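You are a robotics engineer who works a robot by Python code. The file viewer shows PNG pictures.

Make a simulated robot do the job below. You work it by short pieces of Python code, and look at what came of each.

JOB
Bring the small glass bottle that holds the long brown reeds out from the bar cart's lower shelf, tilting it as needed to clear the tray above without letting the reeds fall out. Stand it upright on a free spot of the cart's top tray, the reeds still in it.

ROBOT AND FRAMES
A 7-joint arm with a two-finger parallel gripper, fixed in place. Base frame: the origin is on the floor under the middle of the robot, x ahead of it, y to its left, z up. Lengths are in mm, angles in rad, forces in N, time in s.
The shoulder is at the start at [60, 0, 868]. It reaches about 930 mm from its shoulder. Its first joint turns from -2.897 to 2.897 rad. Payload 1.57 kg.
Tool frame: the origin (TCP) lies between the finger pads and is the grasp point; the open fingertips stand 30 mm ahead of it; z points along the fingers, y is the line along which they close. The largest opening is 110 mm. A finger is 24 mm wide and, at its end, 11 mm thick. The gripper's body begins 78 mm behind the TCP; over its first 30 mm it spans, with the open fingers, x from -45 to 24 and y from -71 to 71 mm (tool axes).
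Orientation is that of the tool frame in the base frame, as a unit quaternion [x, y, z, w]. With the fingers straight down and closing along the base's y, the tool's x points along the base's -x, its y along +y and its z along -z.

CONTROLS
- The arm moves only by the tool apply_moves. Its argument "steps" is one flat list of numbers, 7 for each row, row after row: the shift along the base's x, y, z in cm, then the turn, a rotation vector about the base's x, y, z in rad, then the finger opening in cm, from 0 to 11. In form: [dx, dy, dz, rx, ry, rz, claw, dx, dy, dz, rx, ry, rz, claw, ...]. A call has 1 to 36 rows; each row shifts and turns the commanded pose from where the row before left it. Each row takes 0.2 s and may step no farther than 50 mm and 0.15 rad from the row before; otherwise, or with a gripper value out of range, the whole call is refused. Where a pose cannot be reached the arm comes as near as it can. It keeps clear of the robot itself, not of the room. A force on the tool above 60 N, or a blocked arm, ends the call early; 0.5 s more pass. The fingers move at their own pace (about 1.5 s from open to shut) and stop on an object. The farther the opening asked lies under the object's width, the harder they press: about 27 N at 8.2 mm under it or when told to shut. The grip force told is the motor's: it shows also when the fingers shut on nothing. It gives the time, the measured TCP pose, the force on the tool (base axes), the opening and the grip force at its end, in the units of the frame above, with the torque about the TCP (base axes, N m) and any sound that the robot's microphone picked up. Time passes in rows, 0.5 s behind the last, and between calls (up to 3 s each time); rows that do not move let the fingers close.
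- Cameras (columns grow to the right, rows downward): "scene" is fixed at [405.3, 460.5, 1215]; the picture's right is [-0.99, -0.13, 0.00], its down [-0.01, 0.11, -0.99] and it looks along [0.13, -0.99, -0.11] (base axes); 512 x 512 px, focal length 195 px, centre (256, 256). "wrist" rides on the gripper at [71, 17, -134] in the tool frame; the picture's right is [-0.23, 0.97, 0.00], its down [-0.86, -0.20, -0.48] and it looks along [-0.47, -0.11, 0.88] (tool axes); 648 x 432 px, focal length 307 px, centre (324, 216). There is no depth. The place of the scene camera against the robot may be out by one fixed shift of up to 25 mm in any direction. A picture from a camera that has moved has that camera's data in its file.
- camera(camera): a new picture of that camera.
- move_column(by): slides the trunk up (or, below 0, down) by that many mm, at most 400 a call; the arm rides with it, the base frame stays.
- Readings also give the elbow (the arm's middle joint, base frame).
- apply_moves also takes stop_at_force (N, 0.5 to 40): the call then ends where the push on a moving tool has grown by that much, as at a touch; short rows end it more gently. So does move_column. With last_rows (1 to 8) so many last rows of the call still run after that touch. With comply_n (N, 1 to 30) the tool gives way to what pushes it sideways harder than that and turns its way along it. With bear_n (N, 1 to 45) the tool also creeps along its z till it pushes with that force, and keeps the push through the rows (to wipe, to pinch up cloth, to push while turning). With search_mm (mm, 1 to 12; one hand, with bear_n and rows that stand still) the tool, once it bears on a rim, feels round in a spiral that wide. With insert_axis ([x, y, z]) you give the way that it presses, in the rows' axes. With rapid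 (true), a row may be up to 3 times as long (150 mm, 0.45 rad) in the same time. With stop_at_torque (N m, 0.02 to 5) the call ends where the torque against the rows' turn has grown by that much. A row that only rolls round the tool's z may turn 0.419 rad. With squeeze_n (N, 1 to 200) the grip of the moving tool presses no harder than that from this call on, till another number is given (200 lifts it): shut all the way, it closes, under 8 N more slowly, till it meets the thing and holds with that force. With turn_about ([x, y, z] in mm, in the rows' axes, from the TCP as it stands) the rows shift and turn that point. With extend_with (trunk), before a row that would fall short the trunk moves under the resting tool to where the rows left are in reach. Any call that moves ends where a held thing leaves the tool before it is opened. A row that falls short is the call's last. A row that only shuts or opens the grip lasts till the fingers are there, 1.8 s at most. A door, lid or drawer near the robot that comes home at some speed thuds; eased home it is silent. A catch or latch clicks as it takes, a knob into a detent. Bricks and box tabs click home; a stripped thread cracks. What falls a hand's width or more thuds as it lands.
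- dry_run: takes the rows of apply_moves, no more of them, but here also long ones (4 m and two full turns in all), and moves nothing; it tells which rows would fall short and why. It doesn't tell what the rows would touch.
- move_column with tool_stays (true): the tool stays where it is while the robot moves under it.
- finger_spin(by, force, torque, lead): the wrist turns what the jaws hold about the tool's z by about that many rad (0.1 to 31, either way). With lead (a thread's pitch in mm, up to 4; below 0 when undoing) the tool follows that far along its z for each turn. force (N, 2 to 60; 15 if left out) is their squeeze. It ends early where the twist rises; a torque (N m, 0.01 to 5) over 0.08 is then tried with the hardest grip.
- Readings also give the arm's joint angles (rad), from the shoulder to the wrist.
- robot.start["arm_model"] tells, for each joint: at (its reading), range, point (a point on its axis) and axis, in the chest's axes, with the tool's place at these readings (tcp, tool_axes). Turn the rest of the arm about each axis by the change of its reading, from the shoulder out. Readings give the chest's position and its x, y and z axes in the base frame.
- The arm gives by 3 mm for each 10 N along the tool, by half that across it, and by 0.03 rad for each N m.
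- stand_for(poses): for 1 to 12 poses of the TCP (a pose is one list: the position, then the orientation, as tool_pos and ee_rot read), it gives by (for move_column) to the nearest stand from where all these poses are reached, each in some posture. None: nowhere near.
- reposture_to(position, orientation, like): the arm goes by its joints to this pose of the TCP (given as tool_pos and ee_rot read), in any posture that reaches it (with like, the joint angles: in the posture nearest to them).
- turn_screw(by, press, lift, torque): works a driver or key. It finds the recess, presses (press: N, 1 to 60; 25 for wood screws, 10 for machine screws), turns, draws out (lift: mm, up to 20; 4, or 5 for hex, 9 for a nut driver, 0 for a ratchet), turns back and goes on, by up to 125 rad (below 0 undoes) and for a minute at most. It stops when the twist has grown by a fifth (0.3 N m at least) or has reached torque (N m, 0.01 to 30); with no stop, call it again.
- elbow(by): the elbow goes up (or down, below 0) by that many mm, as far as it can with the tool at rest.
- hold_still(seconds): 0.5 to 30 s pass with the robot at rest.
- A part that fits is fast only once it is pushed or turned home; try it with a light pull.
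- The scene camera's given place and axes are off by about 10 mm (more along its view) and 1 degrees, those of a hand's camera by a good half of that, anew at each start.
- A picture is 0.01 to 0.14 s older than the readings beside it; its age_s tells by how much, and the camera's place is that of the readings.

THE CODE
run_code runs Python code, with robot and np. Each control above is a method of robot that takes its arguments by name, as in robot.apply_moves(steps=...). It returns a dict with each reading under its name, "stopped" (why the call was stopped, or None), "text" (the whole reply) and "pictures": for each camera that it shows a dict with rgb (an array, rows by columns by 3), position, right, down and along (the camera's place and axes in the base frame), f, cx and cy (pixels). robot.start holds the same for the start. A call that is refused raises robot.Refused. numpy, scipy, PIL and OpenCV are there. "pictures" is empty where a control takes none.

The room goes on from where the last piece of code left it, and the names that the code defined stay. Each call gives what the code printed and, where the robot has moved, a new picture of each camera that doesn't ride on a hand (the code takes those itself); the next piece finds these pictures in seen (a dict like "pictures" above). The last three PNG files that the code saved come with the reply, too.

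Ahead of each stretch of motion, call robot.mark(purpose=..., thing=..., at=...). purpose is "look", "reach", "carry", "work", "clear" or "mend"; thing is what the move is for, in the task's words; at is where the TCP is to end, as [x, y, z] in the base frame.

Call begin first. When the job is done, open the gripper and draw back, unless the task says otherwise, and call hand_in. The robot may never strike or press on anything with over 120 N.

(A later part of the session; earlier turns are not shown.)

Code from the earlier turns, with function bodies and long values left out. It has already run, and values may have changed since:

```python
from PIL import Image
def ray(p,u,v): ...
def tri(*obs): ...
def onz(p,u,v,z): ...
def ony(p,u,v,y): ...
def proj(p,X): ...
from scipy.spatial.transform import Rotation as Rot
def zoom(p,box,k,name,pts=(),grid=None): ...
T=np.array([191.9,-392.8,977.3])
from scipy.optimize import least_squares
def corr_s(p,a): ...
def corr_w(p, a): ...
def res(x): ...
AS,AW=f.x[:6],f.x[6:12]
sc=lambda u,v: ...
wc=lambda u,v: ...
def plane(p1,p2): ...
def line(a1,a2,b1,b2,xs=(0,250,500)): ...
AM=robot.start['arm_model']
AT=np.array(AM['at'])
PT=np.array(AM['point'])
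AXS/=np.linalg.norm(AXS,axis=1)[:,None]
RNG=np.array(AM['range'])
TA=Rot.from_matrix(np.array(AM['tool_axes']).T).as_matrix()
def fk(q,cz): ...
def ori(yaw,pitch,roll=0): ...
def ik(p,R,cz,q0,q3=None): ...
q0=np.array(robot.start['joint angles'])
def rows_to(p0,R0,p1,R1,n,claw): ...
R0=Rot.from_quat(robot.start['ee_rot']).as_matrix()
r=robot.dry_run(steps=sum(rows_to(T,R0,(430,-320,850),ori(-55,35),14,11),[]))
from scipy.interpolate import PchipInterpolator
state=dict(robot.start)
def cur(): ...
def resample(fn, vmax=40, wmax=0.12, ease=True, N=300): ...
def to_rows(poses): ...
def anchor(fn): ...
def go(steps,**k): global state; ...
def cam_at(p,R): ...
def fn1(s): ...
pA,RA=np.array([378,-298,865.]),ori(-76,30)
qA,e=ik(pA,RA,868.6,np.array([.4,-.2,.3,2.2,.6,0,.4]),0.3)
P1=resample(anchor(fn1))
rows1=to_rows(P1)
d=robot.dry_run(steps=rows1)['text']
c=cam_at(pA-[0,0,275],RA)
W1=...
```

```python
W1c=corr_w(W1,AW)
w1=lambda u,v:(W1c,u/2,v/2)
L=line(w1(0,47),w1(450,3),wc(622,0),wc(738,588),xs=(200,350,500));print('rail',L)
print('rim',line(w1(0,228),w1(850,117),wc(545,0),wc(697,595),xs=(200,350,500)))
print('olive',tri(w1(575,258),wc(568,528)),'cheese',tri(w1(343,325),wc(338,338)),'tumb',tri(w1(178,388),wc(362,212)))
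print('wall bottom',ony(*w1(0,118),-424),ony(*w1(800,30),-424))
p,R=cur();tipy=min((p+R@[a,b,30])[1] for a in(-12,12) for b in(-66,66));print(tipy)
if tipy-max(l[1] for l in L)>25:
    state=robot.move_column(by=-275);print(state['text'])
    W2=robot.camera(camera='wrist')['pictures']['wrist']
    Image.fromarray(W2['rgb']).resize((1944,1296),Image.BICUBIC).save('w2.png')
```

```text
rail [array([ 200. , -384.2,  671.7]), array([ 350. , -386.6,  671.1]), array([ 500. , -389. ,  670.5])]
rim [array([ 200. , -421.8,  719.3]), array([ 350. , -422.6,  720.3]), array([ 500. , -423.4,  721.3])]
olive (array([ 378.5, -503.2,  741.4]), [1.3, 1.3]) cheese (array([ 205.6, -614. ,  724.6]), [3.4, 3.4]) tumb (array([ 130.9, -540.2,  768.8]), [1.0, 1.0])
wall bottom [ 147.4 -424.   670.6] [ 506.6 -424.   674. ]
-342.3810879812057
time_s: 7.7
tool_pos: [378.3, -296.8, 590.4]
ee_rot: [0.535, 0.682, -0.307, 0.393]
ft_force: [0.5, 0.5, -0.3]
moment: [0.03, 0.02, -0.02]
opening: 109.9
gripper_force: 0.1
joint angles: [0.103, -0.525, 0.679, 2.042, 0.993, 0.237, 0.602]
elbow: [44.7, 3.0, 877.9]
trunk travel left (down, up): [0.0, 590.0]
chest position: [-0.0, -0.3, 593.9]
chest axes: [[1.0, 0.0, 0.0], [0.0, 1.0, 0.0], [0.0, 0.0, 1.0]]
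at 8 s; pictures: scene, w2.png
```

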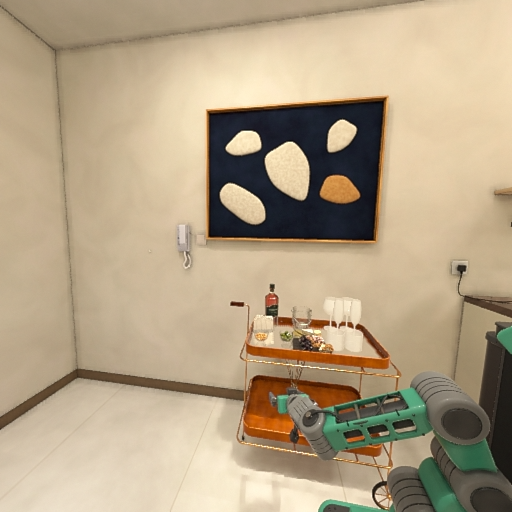

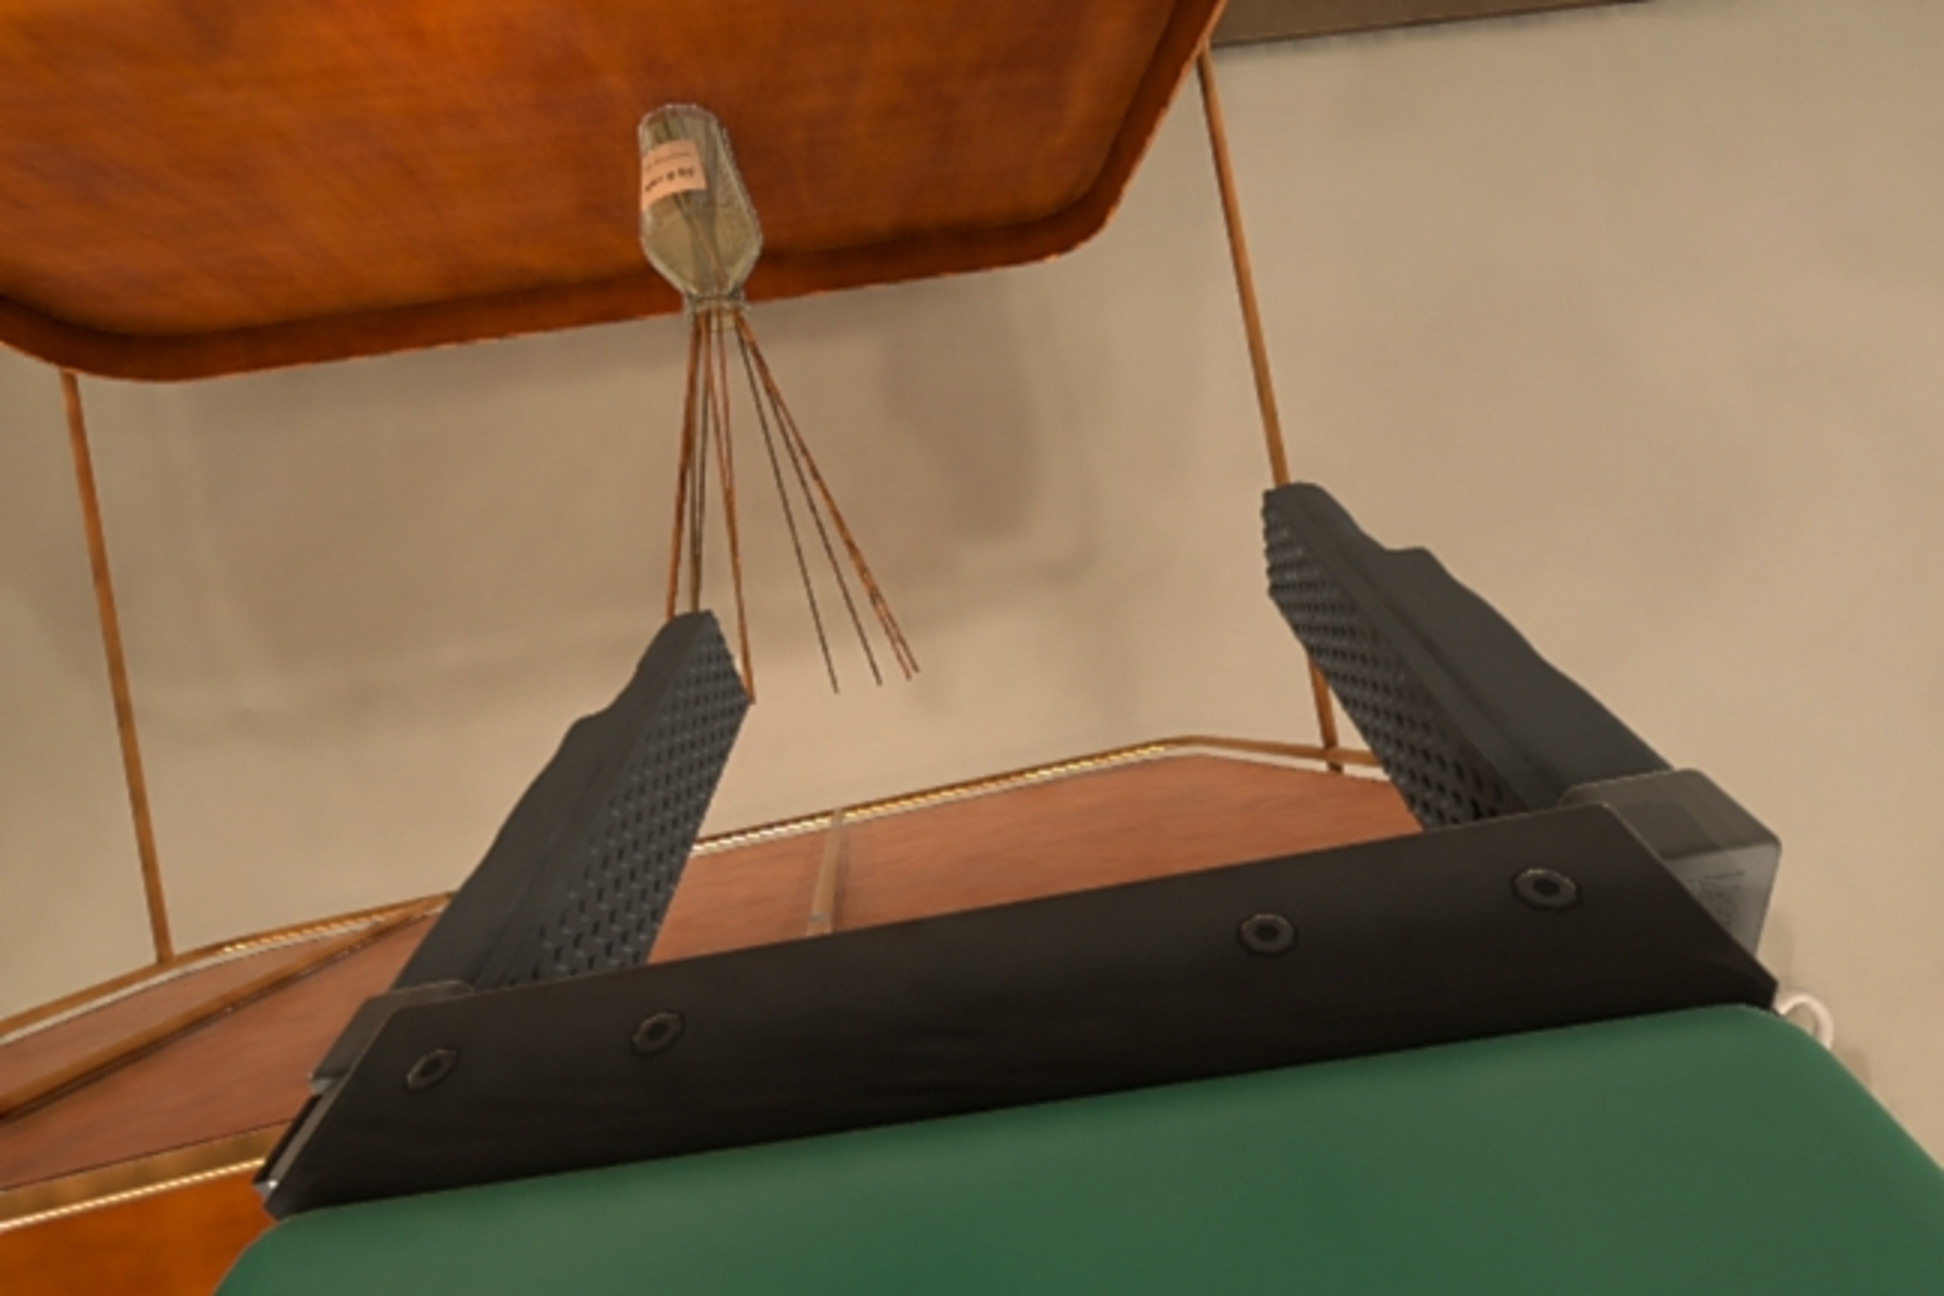

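```python
W2c=corr_w(W2,AW);print(W2c['position'])
w2=lambda u,v:(W2c,u/3,v/3)
print('base',tri(w2(680,128),sc(442,793)),'neck',tri(w2(717,312),sc(443,682)))
for uv in [(836,692),(880,684),(910,680),(918,672),(750,700)]: print('tip',[ony(*w2(*uv),y) for y in(-600,-655,-710)])
print('back rail',ony(*w2(900,797),-840),'underside back',ony(*w2(900,812),-808))
print('bar',onz(*w2(838,815),668),onz(*w2(818,930),668))
print('low rim back',ony(*w2(500,337),-806),ony(*w2(900,280),-806))
Image.fromarray(W2['rgb']).crop((190,20,290,130)).resize((1000,1100),Image.BICUBIC).rotate(180).save('w2b.png')
```

```text
[ 355.28558692 -143.39407703  589.31711226]
base (array([ 317.6, -638.9,  264.8]), [2.0, 2.0]) neck (array([ 316.2, -682.5,  348.3]), [0.7, 0.7])
tip [array([ 343.8, -600. ,  581.2]), array([ 342.4, -655. ,  580.3]), array([ 341. , -710. ,  579.3])]
tip [array([ 365.6, -600. ,  581.6]), array([ 366.9, -655. ,  580.7]), array([ 368.1, -710. ,  579.8])]
tip [array([ 380.5, -600. ,  582.6]), array([ 383.5, -655. ,  581.8]), array([ 386.6, -710. ,  581. ])]
tip [array([ 385.2, -600. ,  579.5]), array([ 388.8, -655. ,  578.3]), array([ 392.4, -710. ,  577.2])]
tip [array([ 302.6, -600. ,  576.8]), array([ 296.3, -655. ,  575.3]), array([ 289.9, -710. ,  573.8])]
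back rail [ 369.2 -840.   663.6] underside back [ 366.4 -808.   670.6]
bar [ 321.2 -850.7  668. ] [ 323.2 -493.4  668. ]
low rim back [ 158.8 -806.   288.4] [ 442.7 -806.   289.1]
at 8 s; pictures: w2b.png
```

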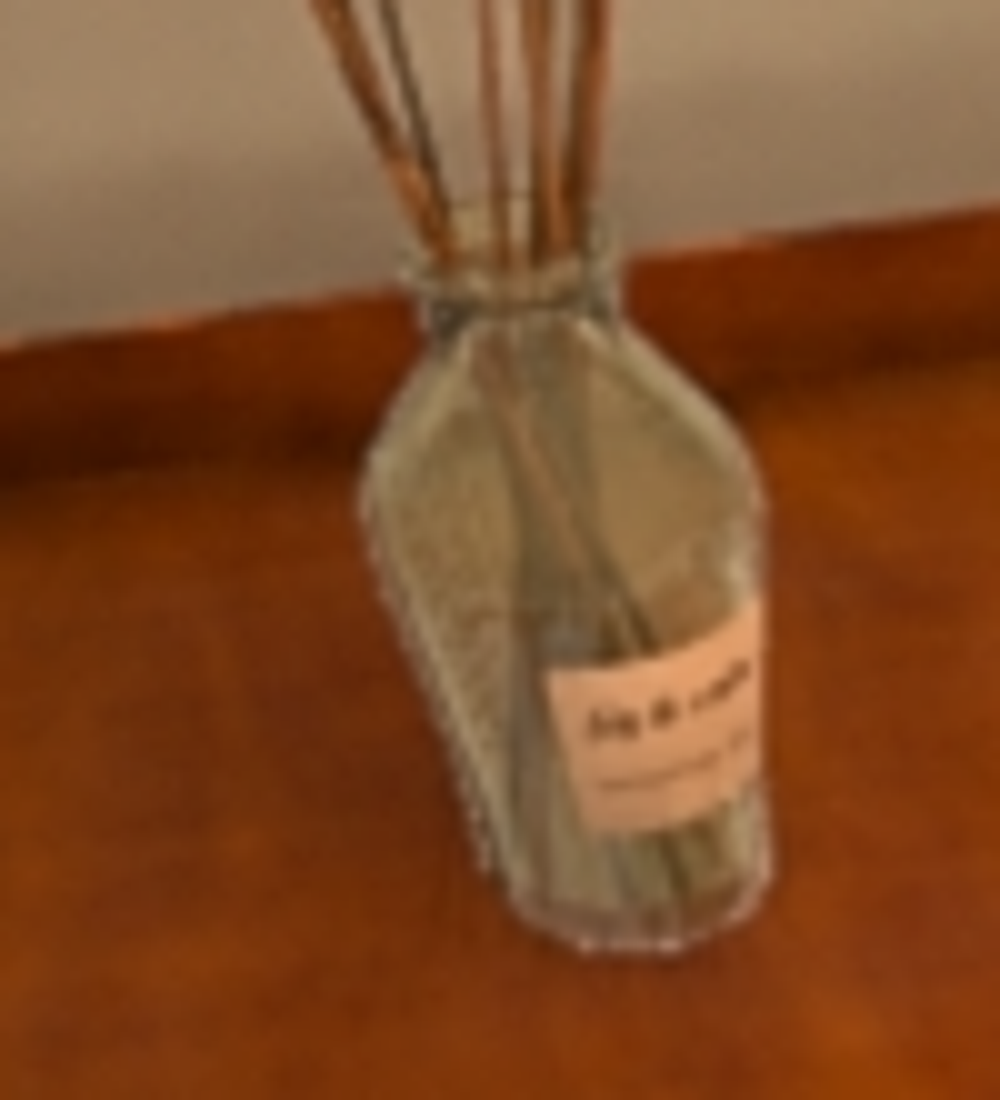

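```python
from scipy.interpolate import CubicSpline
def path(wps):
    # wps: x,y,z,yaw,pitch,claw[,roll]
    w=np.array([list(a)+[0]*(7-len(a)) for a in wps],float)
    d=np.concatenate([[0],np.cumsum(np.linalg.norm(np.diff(w[:,:3],axis=0),axis=1)+3*np.abs(np.diff(w[:,[3,4,6]],axis=0)).sum(1)+1e-3)]);d/=d[-1]
    f=PchipInterpolator(d,w)
    def fn(s):
        a=f(s);return a[:3],ori(a[3],a[4],a[6]),a[5]
    return fn
def ypr():
    p,R=cur();z=R[:,2];return list(p)+[np.degrees(np.arctan2(z[1],z[0])),np.degrees(-np.arcsin(z[2]))]
def cartdist(X):
    X=np.atleast_2d(X)
    def box(lo,hi): return np.linalg.norm(np.maximum(0,np.maximum(np.array(lo)-X,X-np.array(hi))),axis=1)
    return np.min([box((-115,-850,664),(600,-380,677)),box((-88,-810,670),(582,-420,721)),box((-88,-435,238),(582,-421,290)),box((-88,-810,238),(582,-421,250)),box((-115,-850,214),(600,-385,228))],axis=0)
def check(poses,cz,q3s=(0.2,0.7)):
    for q3 in q3s:
        q=np.array(state['joint angles']);out=[]
        for p,R,c in poses:
            q,e=ik(p,R,cz,q,q3);P=fk(q,cz)[2]
            fore=cartdist(np.linspace(P[3],P[5],25)).min()-48
            hand=cartdist([p+R@[a,b,cc] for a in(-45,24) for b in(-71,71) for cc in(-78,-110)]+[p+R@[a,b,30] for a in(-12,12) for b in(-66,66)]).min()
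            cam=cartdist([p+R@[76,17,-142]]).min()-28
            out.append((round(e),round(fore),round(hand),round(cam),q[3].round(2),q[4].round(2),q[5].round(2)))
        print(q3,' '.join(str(tuple(map(float,o))) for o in out))
P2=resample(anchor(path([ypr()+[11],(374,-335,470,-76,30,11),(362,-430,385,-76,30,11),(343,-545,350,-76,30,11)])),vmax=36)
rows2=to_rows(P2);print(len(P2),[p[0].round() for p in P2]);check(P2,593.9)
print(robot.dry_run(steps=rows2)['text'])
```

```text
14 [array([ 378., -297.,  590.]), array([ 378., -298.,  579.]), array([ 378., -302.,  556.]), array([ 377., -311.,  523.]), array([ 375., -324.,  491.]), array([ 373., -340.,  461.]), array([ 371., -362.,  434.]), array([ 368., -388.,  412.]), array([ 364., -416.,  392.]), array([ 360., -447.,  377.]), array([ 354., -479.,  365.]), array([ 349., -511.,  356.]), array([ 345., -534.,  351.]), array([ 343., -545.,  350.])]
0.2 (0.0, 241.0, 86.0, 225.0, 2.31, 0.97, 0.19) (0.0, 239.0, 96.0, 227.0, 2.33, 0.96, 0.16) (0.0, 234.0, 109.0, 232.0, 2.35, 0.94, 0.11) (0.0, 226.0, 114.0, 238.0, 2.37, 0.92, 0.01) (0.0, 217.0, 126.0, 245.0, 2.37, 0.89, -0.09) (0.0, 209.0, 142.0, 253.0, 2.36, 0.87, -0.19) (0.0, 197.0, 121.0, 237.0, 2.32, 0.84, -0.29) (0.0, 180.0, 96.0, 203.0, 2.27, 0.81, -0.38) (0.0, 160.0, 77.0, 169.0, 2.21, 0.76, -0.46) (0.0, 138.0, 64.0, 135.0, 2.14, 0.69, -0.51) (0.0, 116.0, 68.0, 102.0, 2.06, 0.61, -0.55) (0.0, 93.0, 80.0, 71.0, 1.98, 0.53, -0.57) (0.0, 78.0, 76.0, 54.0, 1.92, 0.47, -0.57) (0.0, 71.0, 75.0, 47.0, 1.89, 0.44, -0.56)
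0.7 (0.0, 241.0, 86.0, 225.0, 2.03, 0.99, 0.24) (0.0, 239.0, 96.0, 227.0, 2.05, 0.98, 0.22) (0.0, 234.0, 109.0, 232.0, 2.07, 0.96, 0.16) (0.0, 226.0, 114.0, 238.0, 2.1, 0.92, 0.07) (0.0, 217.0, 126.0, 245.0, 2.1, 0.89, -0.03) (0.0, 209.0, 142.0, 253.0, 2.08, 0.86, -0.13) (0.0, 198.0, 121.0, 237.0, 2.05, 0.82, -0.23) (0.0, 183.0, 96.0, 203.0, 1.99, 0.78, -0.32) (0.0, 164.0, 77.0, 169.0, 1.93, 0.72, -0.4) (0.0, 144.0, 64.0, 135.0, 1.85, 0.66, -0.45) (0.0, 122.0, 68.0, 102.0, 1.77, 0.58, -0.49) (0.0, 101.0, 80.0, 71.0, 1.69, 0.5, -0.5) (0.0, 87.0, 76.0, 54.0, 1.62, 0.45, -0.5) (0.0, 81.0, 75.0, 47.0, 1.59, 0.42, -0.5)
every row is in reach
at 8 s; pictures: scene
```

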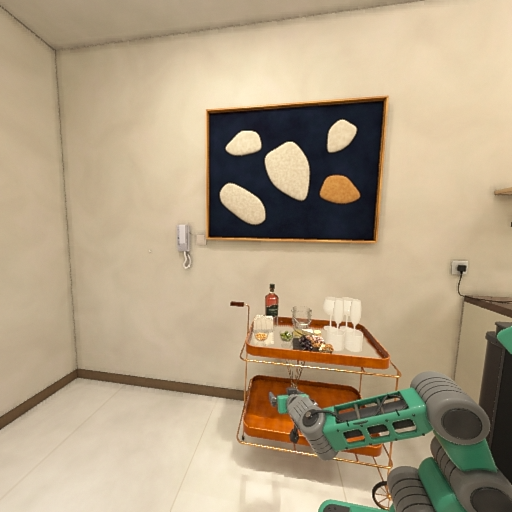

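```python
P2=resample(anchor(path([ypr()+[11],(360,-338,470,-79,30,11),(328,-432,385,-83,30,11),(308,-545,348,-86,30,11)])),vmax=36)
rows2=to_rows(P2);check(P2[::2]+P2[-1:],593.9,(0.4,))
d=robot.dry_run(steps=rows2)['text'];print(d)
if d.startswith('every'):
    robot.mark(purpose='reach',thing='small glass bottle with the reeds',at=[316,-660,315])
    go(rows2)
    W3=robot.camera(camera='wrist')['pictures']['wrist']
    Image.fromarray(W3['rgb']).resize((1944,1296),Image.BICUBIC).save('w3.png')
```

```text
0.4 (0.0, 241.0, 86.0, 225.0, 2.2, 0.98, 0.21) (0.0, 234.0, 109.0, 231.0, 2.24, 0.95, 0.13) (0.0, 217.0, 126.0, 244.0, 2.27, 0.91, -0.05) (0.0, 198.0, 123.0, 237.0, 2.23, 0.88, -0.23) (0.0, 165.0, 78.0, 171.0, 2.13, 0.83, -0.37) (0.0, 122.0, 75.0, 104.0, 1.97, 0.73, -0.45) (0.0, 87.0, 74.0, 53.0, 1.81, 0.64, -0.46) (0.0, 80.0, 73.0, 46.0, 1.78, 0.62, -0.46)
every row is in reach
time_s: 10.7
tool_pos: [308.1, -545.5, 347.0]
ee_rot: [0.59, 0.633, -0.344, 0.365]
ft_force: [-0.3, 0.4, 0.6]
moment: [-0.01, 0.02, -0.03]
opening: 109.9
gripper_force: 0.1
joint angles: [0.855, 0.276, 0.941, 1.426, 0.599, -0.377, 0.602]
elbow: [194.1, -157.4, 767.0]
joints allow a turn about the tool's z of: [2.443, -3.665]
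trunk travel left (down, up): [0.0, 590.0]
chest position: [-0.0, -0.4, 593.9]
chest axes: [[1.0, 0.0, 0.0], [0.0, 1.0, 0.0001], [0.0, -0.0001, 1.0]]
at 11 s; pictures: scene, w3.png
```

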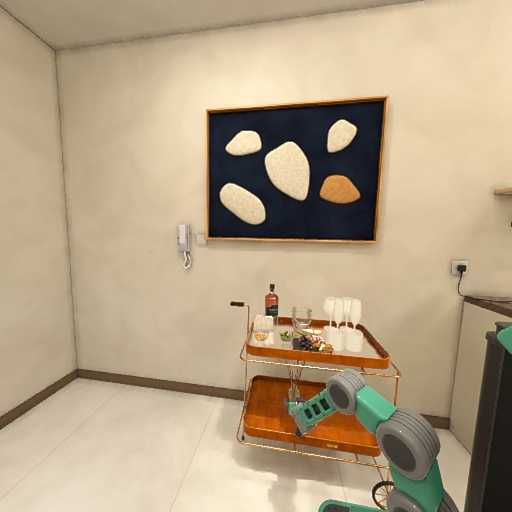

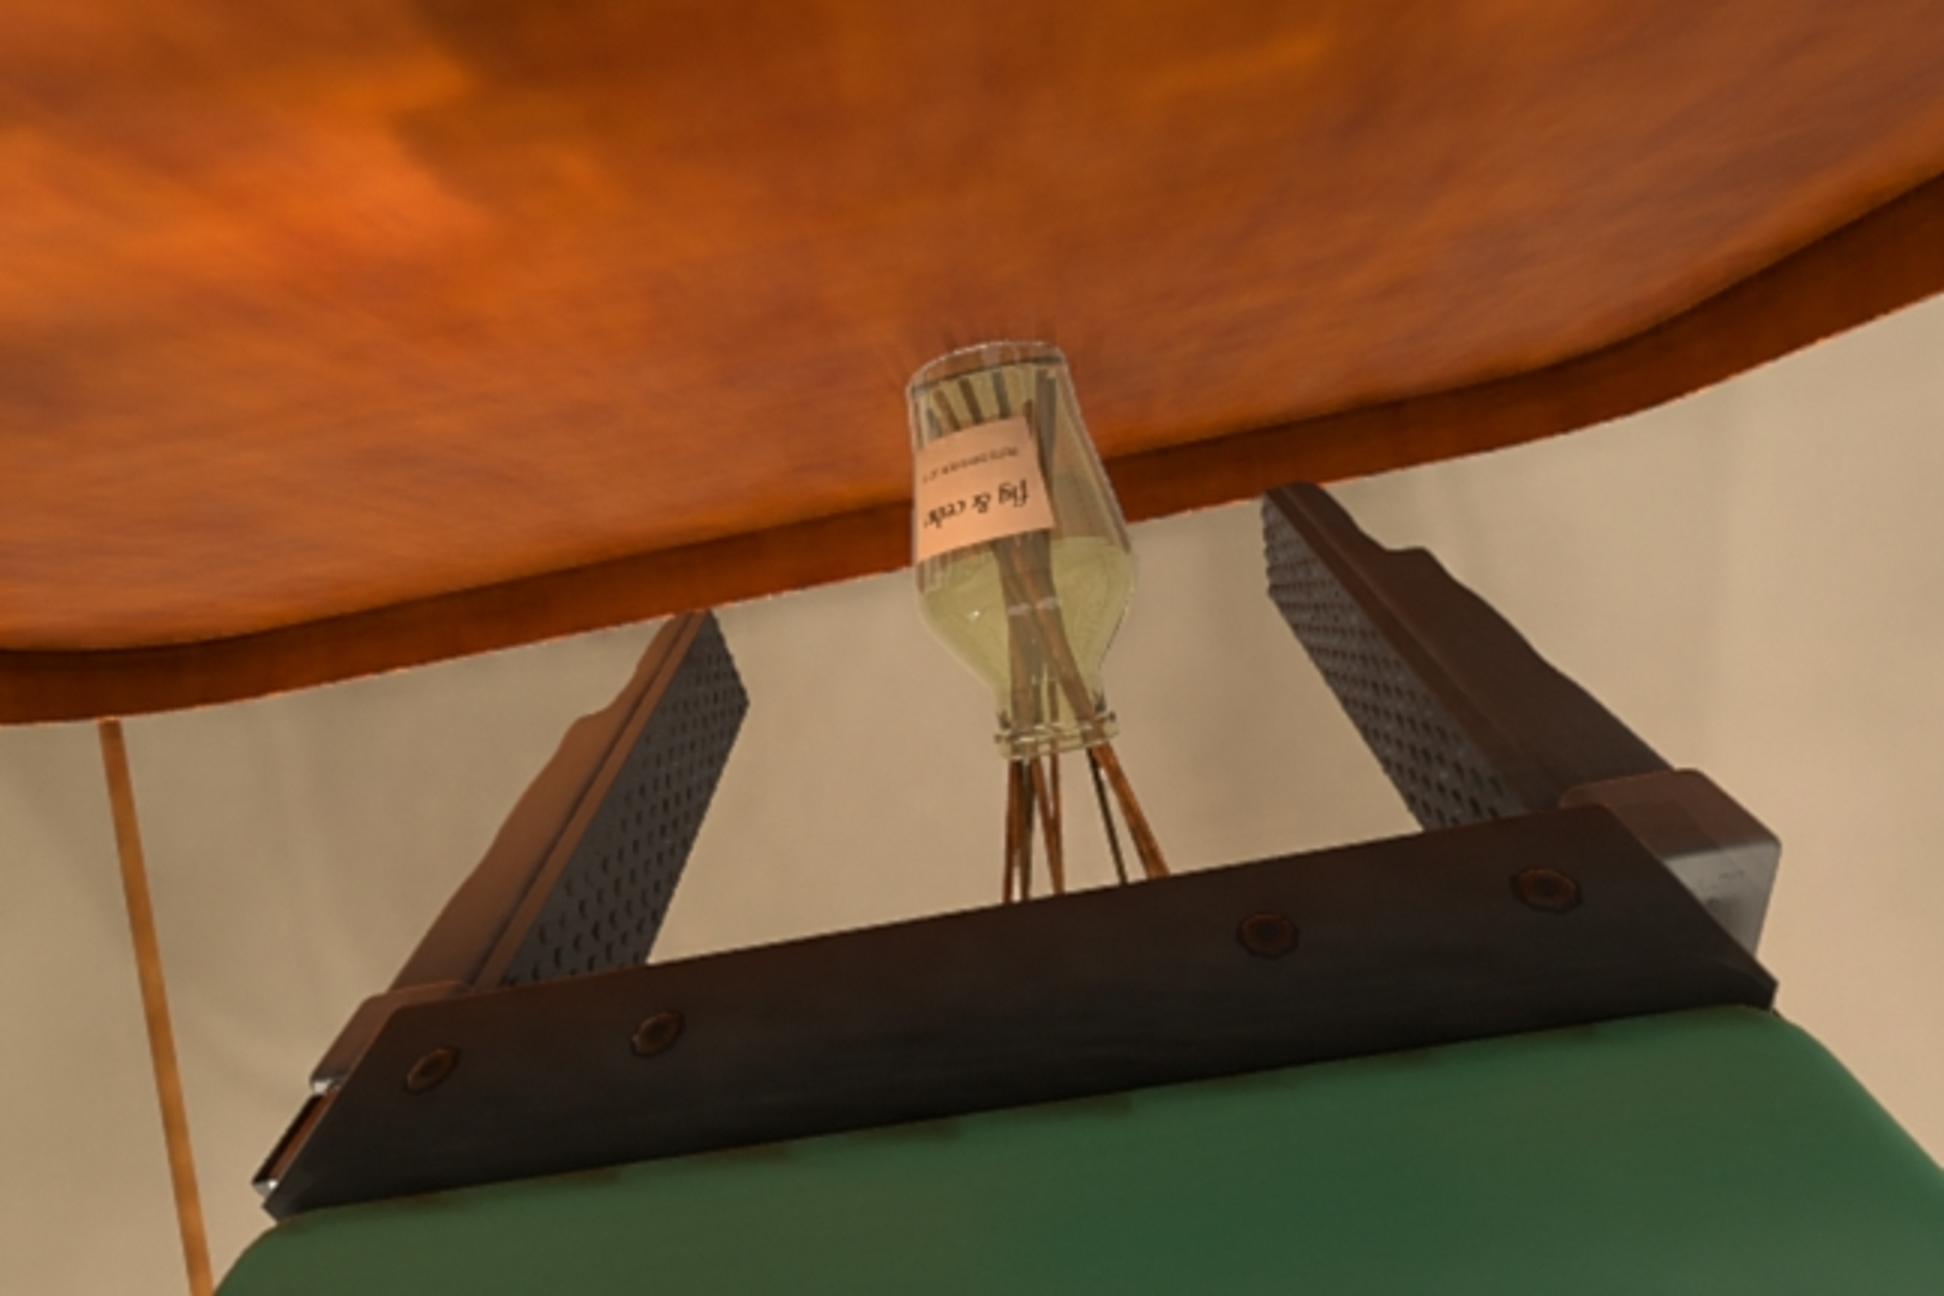

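```python
W3c=corr_w(W3,AW);print(W3c['position'])
w3=lambda u,v:(W3c,u/3,v/3)
w2z=lambda u,v:(W2c,290-u/10,130-v/10)
print('label TL',tri(w3(1053,527),w2z(547,670)),'label BL',tri(w3(1023,417),w2z(588,832)))
print('base front',tri(w3(985,345),w2z(655,948)))
print('neck top',tri(w3(1057,745),w2z(507,247)))
print('back rim',line(w3(300,692),w3(1500,450),w2(300,366),w2(1000,267),xs=(150,320,450)))
print('back floor',line(w3(400,603),w3(1400,392),w2(300,322),w2(950,232),xs=(150,320,450)))
for y in (-655,-660,-665):
    print(y)
    for n,a,b in [('base',(908,388),(1066,355)),('mid',(911,490),(1100,460)),('shoulder',(916,590),(1136,560)),('neck',(997,705),(1101,685)),('lip',(996,748),(1117,728))]:
        A,B=ony(*w3(*a),y),ony(*w3(*b),y);print(n,((A+B)/2).round(1),round(B[0]-A[0],1),A[2],B[2])
Image.fromarray(W3['rgb']).crop((280,100,400,270)).resize((960,1360),Image.BICUBIC).rotate(180).save('w3b.png')
```

```text
[ 311.3849727  -388.61218915  345.61917312]
label TL (array([ 327.4, -617.9,  312.4]), [0.6, 0.6]) label BL (array([ 325.7, -623.9,  282.3]), [0.6, 0.6])
base front (array([ 319.4, -624.2,  261.9]), [0.1, 0.1])
neck top (array([ 318.7, -643.6,  368.1]), [1.0, 1.0])
back rim [array([ 150. , -799.6,  291.8]), array([ 320. , -800.2,  292.1]), array([ 450. , -800.7,  292.4])]
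back floor [array([ 150. , -805.4,  258.7]), array([ 320. , -807.5,  257.7]), array([ 450. , -809.1,  257. ])]
-655
base [ 319.3 -655.   258.8] 47.0 258.7 258.9
mid [ 318.6 -655.   289.6] 55.5 288.3 291.0
shoulder [ 318.7 -655.   319.4] 64.0 317.3 321.5
neck [ 318.6 -655.   354.7] 30.5 354.6 354.8
lip [ 318.2 -655.   367.2] 35.2 366.8 367.7
-660
base [ 319.5 -660.   257.2] 47.8 257.1 257.3
mid [ 318.8 -660.   288.5] 56.5 287.2 289.9
shoulder [ 318.8 -660.   318.9] 65.3 316.8 321.0
neck [ 318.7 -660.   354.8] 31.0 354.8 354.9
lip [ 318.4 -660.   367.7] 35.9 367.2 368.2
-665
base [ 319.6 -665.   255.6] 48.7 255.4 255.7
mid [ 319.  -665.   287.5] 57.5 286.2 288.9
shoulder [ 319.  -665.   318.4] 66.4 316.2 320.5
neck [ 318.8 -665.   355. ] 31.6 355.0 355.1
lip [ 318.5 -665.   368. ] 36.6 367.5 368.6
at 11 s; pictures: w3b.png
```

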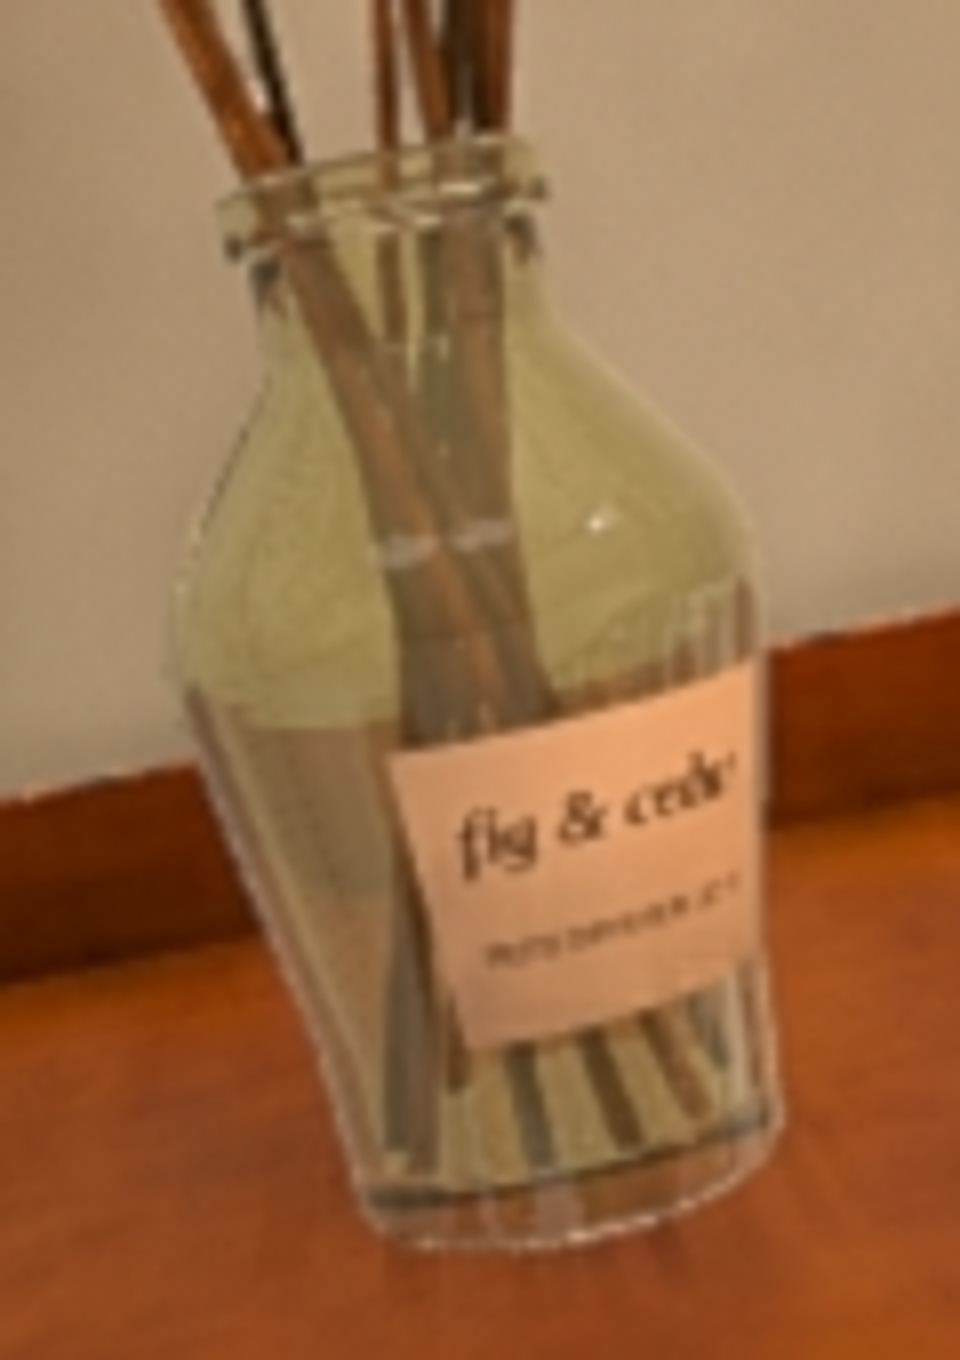

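```python
P3=resample(anchor(path([ypr()+[11],(314,-600,328,-86,30,10),(318.5,-647,314,-86,30,9)])),vmax=22)
rows3=to_rows(P3);check(P3,593.9,(0.3,0.95))
d=robot.dry_run(steps=rows3)['text'];print(d)
if d.startswith('every'):
    robot.mark(purpose='reach',thing='small glass bottle with the reeds',at=[318.5,-647,314])
    go(rows3)
    W4=robot.camera(camera='wrist')['pictures']['wrist']
    Image.fromarray(W4['rgb']).resize((1296,864),Image.BICUBIC).save('w4.png')
```

```text
0.3 (0.0, 79.0, 71.0, 44.0, 1.83, 0.64, -0.47) (0.0, 75.0, 69.0, 39.0, 1.81, 0.62, -0.47) (0.0, 68.0, 64.0, 29.0, 1.76, 0.6, -0.46) (0.0, 59.0, 57.0, 20.0, 1.68, 0.56, -0.45) (0.0, 50.0, 51.0, 14.0, 1.6, 0.53, -0.44) (0.0, 43.0, 44.0, 18.0, 1.51, 0.5, -0.42) (0.0, 40.0, 40.0, 25.0, 1.45, 0.48, -0.4) (0.0, 38.0, 39.0, 30.0, 1.42, 0.47, -0.39)
0.95 (0.0, 94.0, 71.0, 44.0, 1.41, 0.6, -0.37) (0.0, 90.0, 69.0, 39.0, 1.39, 0.59, -0.37) (0.0, 84.0, 64.0, 29.0, 1.33, 0.57, -0.37) (0.0, 77.0, 57.0, 20.0, 1.24, 0.53, -0.35) (0.0, 70.0, 51.0, 14.0, 1.15, 0.5, -0.34) (0.0, 65.0, 44.0, 18.0, 1.05, 0.48, -0.31) (0.0, 63.0, 40.0, 25.0, 0.97, 0.46, -0.29) (0.0, 62.0, 39.0, 30.0, 0.94, 0.45, -0.28)
every row is in reach
time_s: 12.5
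tool_pos: [318.3, -647.1, 315.7]
ee_rot: [0.59, 0.634, -0.339, 0.368]
ft_force: [-0.2, -0.6, -0.6]
moment: [-0.01, -0.02, 0.0]
opening: 89.9
gripper_force: 0.1
joint angles: [0.998, 0.634, 0.798, 1.072, 0.447, -0.318, 0.417]
elbow: [197.5, -212.0, 708.2]
joints allow a turn about the tool's z of: [2.618, -3.316]
trunk travel left (down, up): [0.0, 590.0]
chest position: [-0.0, -0.4, 593.9]
chest axes: [[1.0, 0.0, 0.0], [0.0, 1.0, 0.0001], [0.0, -0.0001, 1.0]]
at 12 s; pictures: scene, w4.png
```

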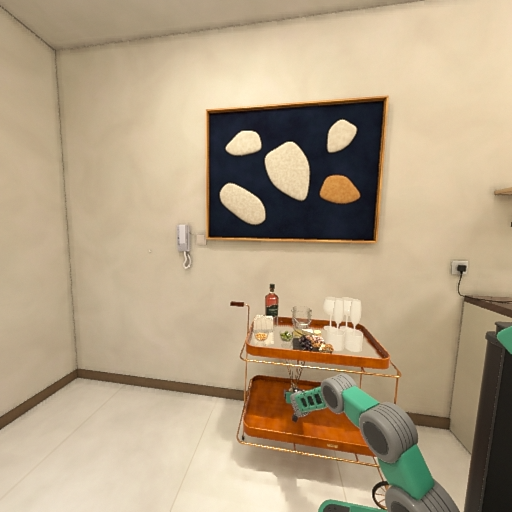

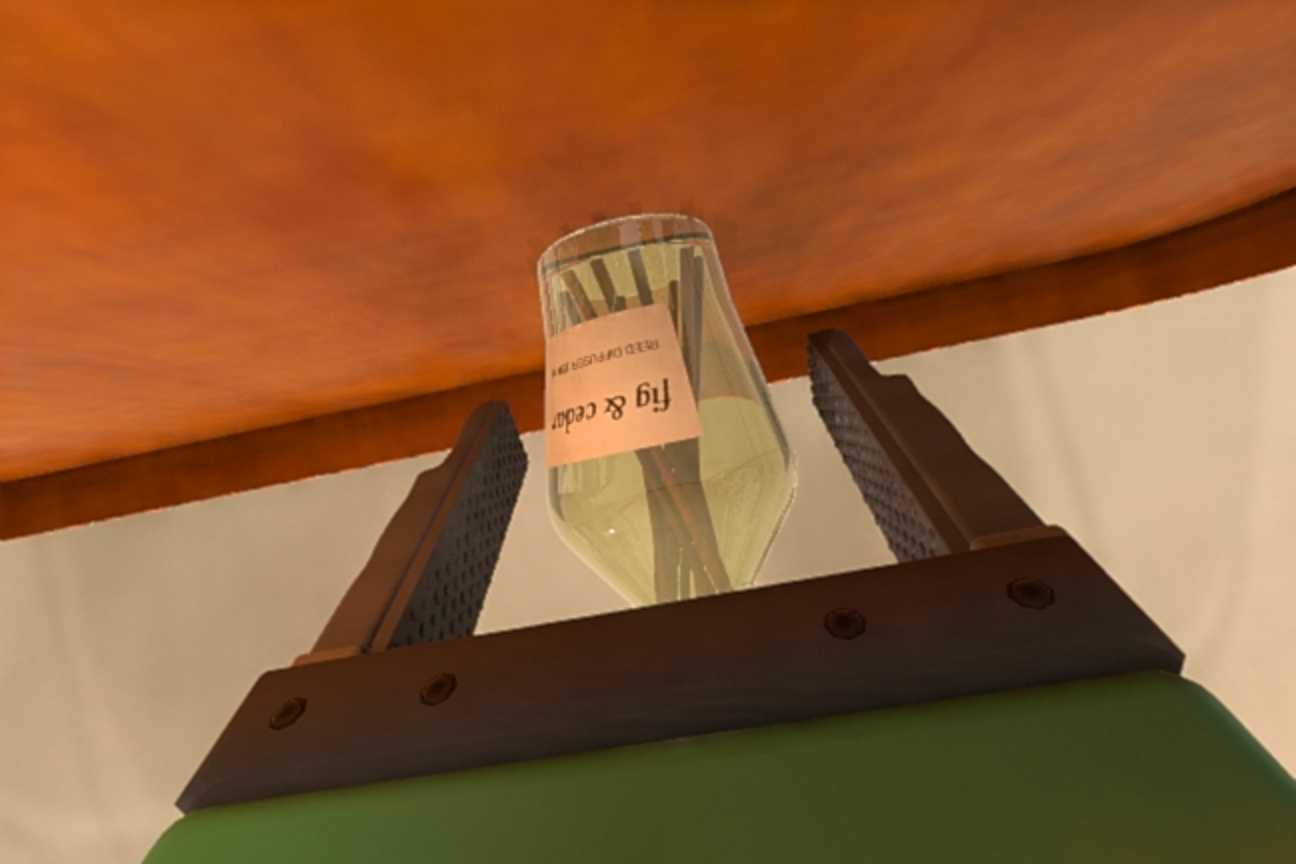

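```python
W4c=corr_w(W4,AW);w4=lambda u,v:(W4c,u/2,v/2)
print('label TL',tri(w4(702,436),w3(1053,527),w2z(547,670)),'BL',tri(w4(666,304),w3(1023,417),w2z(588,832)),'base front',tri(w4(622,217),w3(985,345),w2z(655,948)))
A,B=ony(*w4(550,505),-644),ony(*w4(797,470),-644);print((A+B)/2,B-A)
print(proj(W4c,cur()[0])*2)
off=abs((A[0]+B[0])/2-cur()[0][0]);print(off)
if off<4:
    robot.mark(purpose='reach',thing='small glass bottle with the reeds',at=list(map(float,cur()[0])))
    go([0,0,0,0,0,0,0],squeeze_n=22)
    G=cur()
    W5=robot.camera(camera='wrist')['pictures']['wrist']
    Image.fromarray(W5['rgb']).resize((1296,864),Image.BICUBIC).save('w5.png')
```

```text
label TL (array([ 327.2, -618.3,  312.3]), [0.4, 0.5, 0.8]) BL (array([ 325.6, -623.7,  282.4]), [0.3, 0.4, 0.7]) base front (array([ 319.6, -624.7,  261.6]), [0.4, 0.3, 0.1])
[ 318.25 -644.    323.05] [61.9  0.   3.7]
[666.77930043 458.38494442]
0.05000000000001137
time_s: 14.0
tool_pos: [317.5, -648.2, 314.3]
ee_rot: [0.59, 0.634, -0.339, 0.368]
ft_force: [0.3, -0.3, 0.7]
mean force: [0.27, -0.03, 0.02]
moment: [0.01, 0.07, -0.02]
opening: 61.5
gripper_force: 21.0
joint angles: [0.998, 0.632, 0.799, 1.072, 0.447, -0.319, 0.417]
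elbow: [197.5, -212.0, 708.2]
joints allow a turn about the tool's z of: [2.618, -3.316]
trunk travel left (down, up): [0.0, 590.0]
chest position: [-0.0, -0.4, 593.9]
chest axes: [[1.0, 0.0, 0.0], [0.0, 1.0, 0.0001], [0.0, -0.0001, 1.0]]
at 14 s; pictures: scene, w5.png
```

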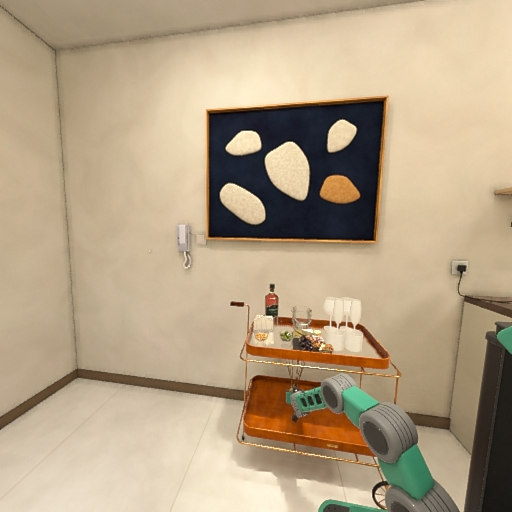

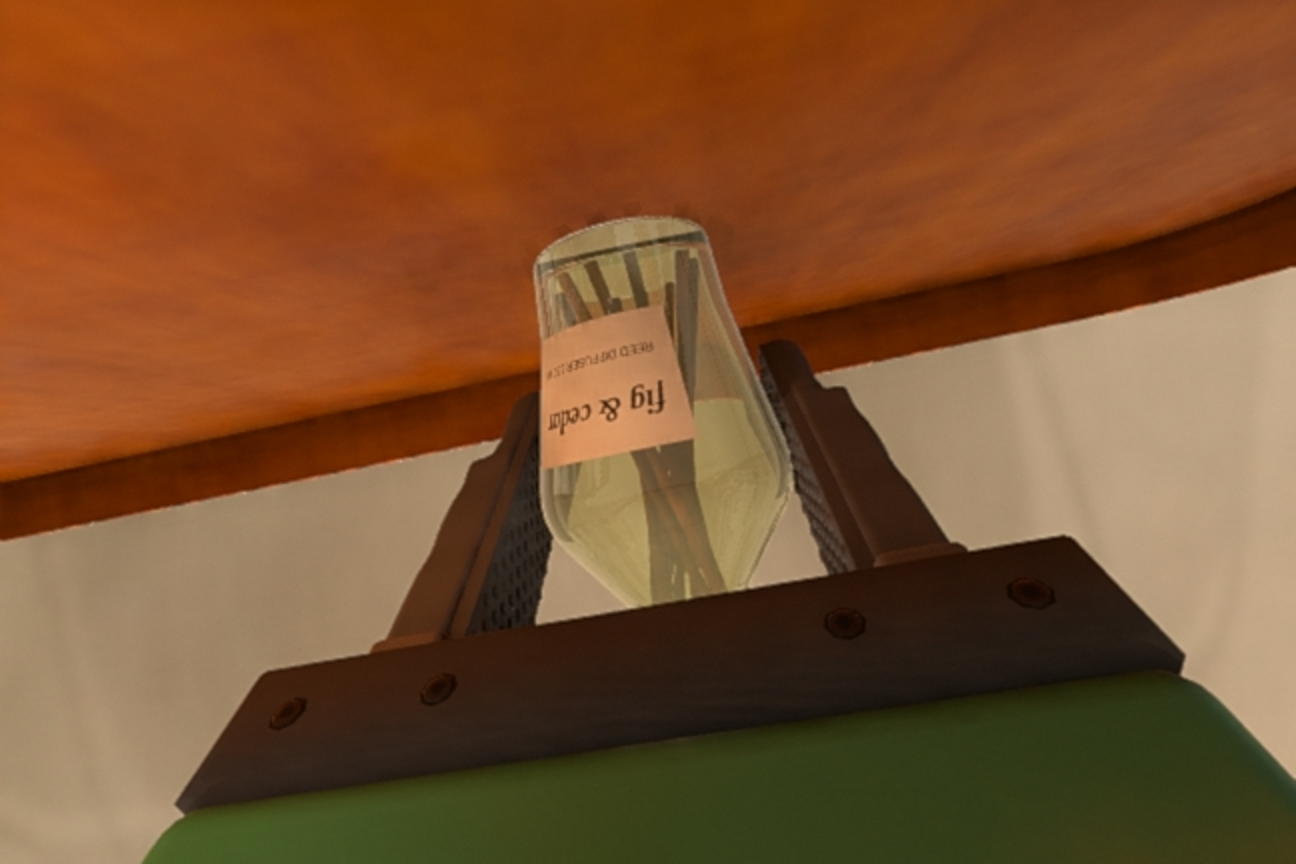

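```python
print(ypr());PG=ypr()[4]
P4=resample(anchor(path([ypr()+[0],(318,-642,331,-86,PG,0),(322,-600,362,-85,PG,0),(333,-530,371,-82,PG,0)])),vmax=20)
rows4=to_rows(P4);check(P4,593.9,(0.4,0.8))
d=robot.dry_run(steps=rows4)['text'];print(d)
if d.startswith('every'):
    robot.mark(purpose='carry',thing='small glass bottle with the reeds',at=[-20,-478,742])
    go(rows4+[0]*7*0)
    W6=robot.camera(camera='wrist')['pictures']['wrist']
    Image.fromarray(W6['rgb']).resize((1296,864),Image.BICUBIC).save('w6.png')
    S6=robot.camera(camera='scene')['pictures']['scene'];zoom(S6,(240,320,370,450),8,'s6.png')
```

```text
[np.float64(317.5), np.float64(-648.2), np.float64(314.3), np.float64(-85.59237054270818), np.float64(29.96763319837038)]
0.4 (0.0, 40.0, 39.0, 31.0, 1.36, 0.46, -0.38) (0.0, 38.0, 44.0, 33.0, 1.37, 0.46, -0.38) (0.0, 36.0, 55.0, 37.0, 1.4, 0.47, -0.37) (0.0, 36.0, 69.0, 40.0, 1.46, 0.48, -0.37) (0.0, 39.0, 79.0, 45.0, 1.53, 0.5, -0.38) (0.0, 45.0, 87.0, 49.0, 1.59, 0.51, -0.39) (0.0, 53.0, 90.0, 53.0, 1.66, 0.53, -0.4) (0.0, 62.0, 93.0, 58.0, 1.71, 0.55, -0.42) (0.0, 72.0, 95.0, 64.0, 1.77, 0.57, -0.43) (0.0, 80.0, 96.0, 70.0, 1.81, 0.58, -0.45) (0.0, 84.0, 96.0, 73.0, 1.82, 0.59, -0.45)
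0.8 (0.0, 54.0, 39.0, 31.0, 1.07, 0.45, -0.32) (0.0, 52.0, 44.0, 33.0, 1.08, 0.45, -0.31) (0.0, 50.0, 55.0, 37.0, 1.12, 0.46, -0.31) (0.0, 48.0, 69.0, 40.0, 1.18, 0.47, -0.31) (0.0, 50.0, 79.0, 45.0, 1.25, 0.48, -0.31) (0.0, 54.0, 87.0, 49.0, 1.32, 0.5, -0.33) (0.0, 62.0, 90.0, 53.0, 1.39, 0.52, -0.34) (0.0, 70.0, 93.0, 58.0, 1.46, 0.53, -0.36) (0.0, 80.0, 95.0, 64.0, 1.52, 0.55, -0.37) (0.0, 87.0, 96.0, 70.0, 1.55, 0.56, -0.39) (0.0, 91.0, 96.0, 73.0, 1.57, 0.57, -0.39)
every row is in reach
time_s: 16.6
tool_pos: [333.5, -529.6, 371.6]
ee_rot: [0.568, 0.654, -0.328, 0.378]
ft_force: [0.3, 1.8, -1.7]
moment: [-0.01, 0.01, -0.01]
opening: 61.5
gripper_force: 21.1
joint angles: [0.817, 0.192, 0.927, 1.491, 0.562, -0.365, 0.56]
elbow: [187.7, -133.2, 780.9]
joints allow a turn about the tool's z of: [2.443, -3.491]
trunk travel left (down, up): [0.0, 590.0]
chest position: [-0.0, -0.4, 593.9]
chest axes: [[1.0, 0.0, -0.0001], [0.0, 1.0, 0.0001], [0.0001, -0.0001, 1.0]]
at 17 s; pictures: scene, w6.png, s6.png
```

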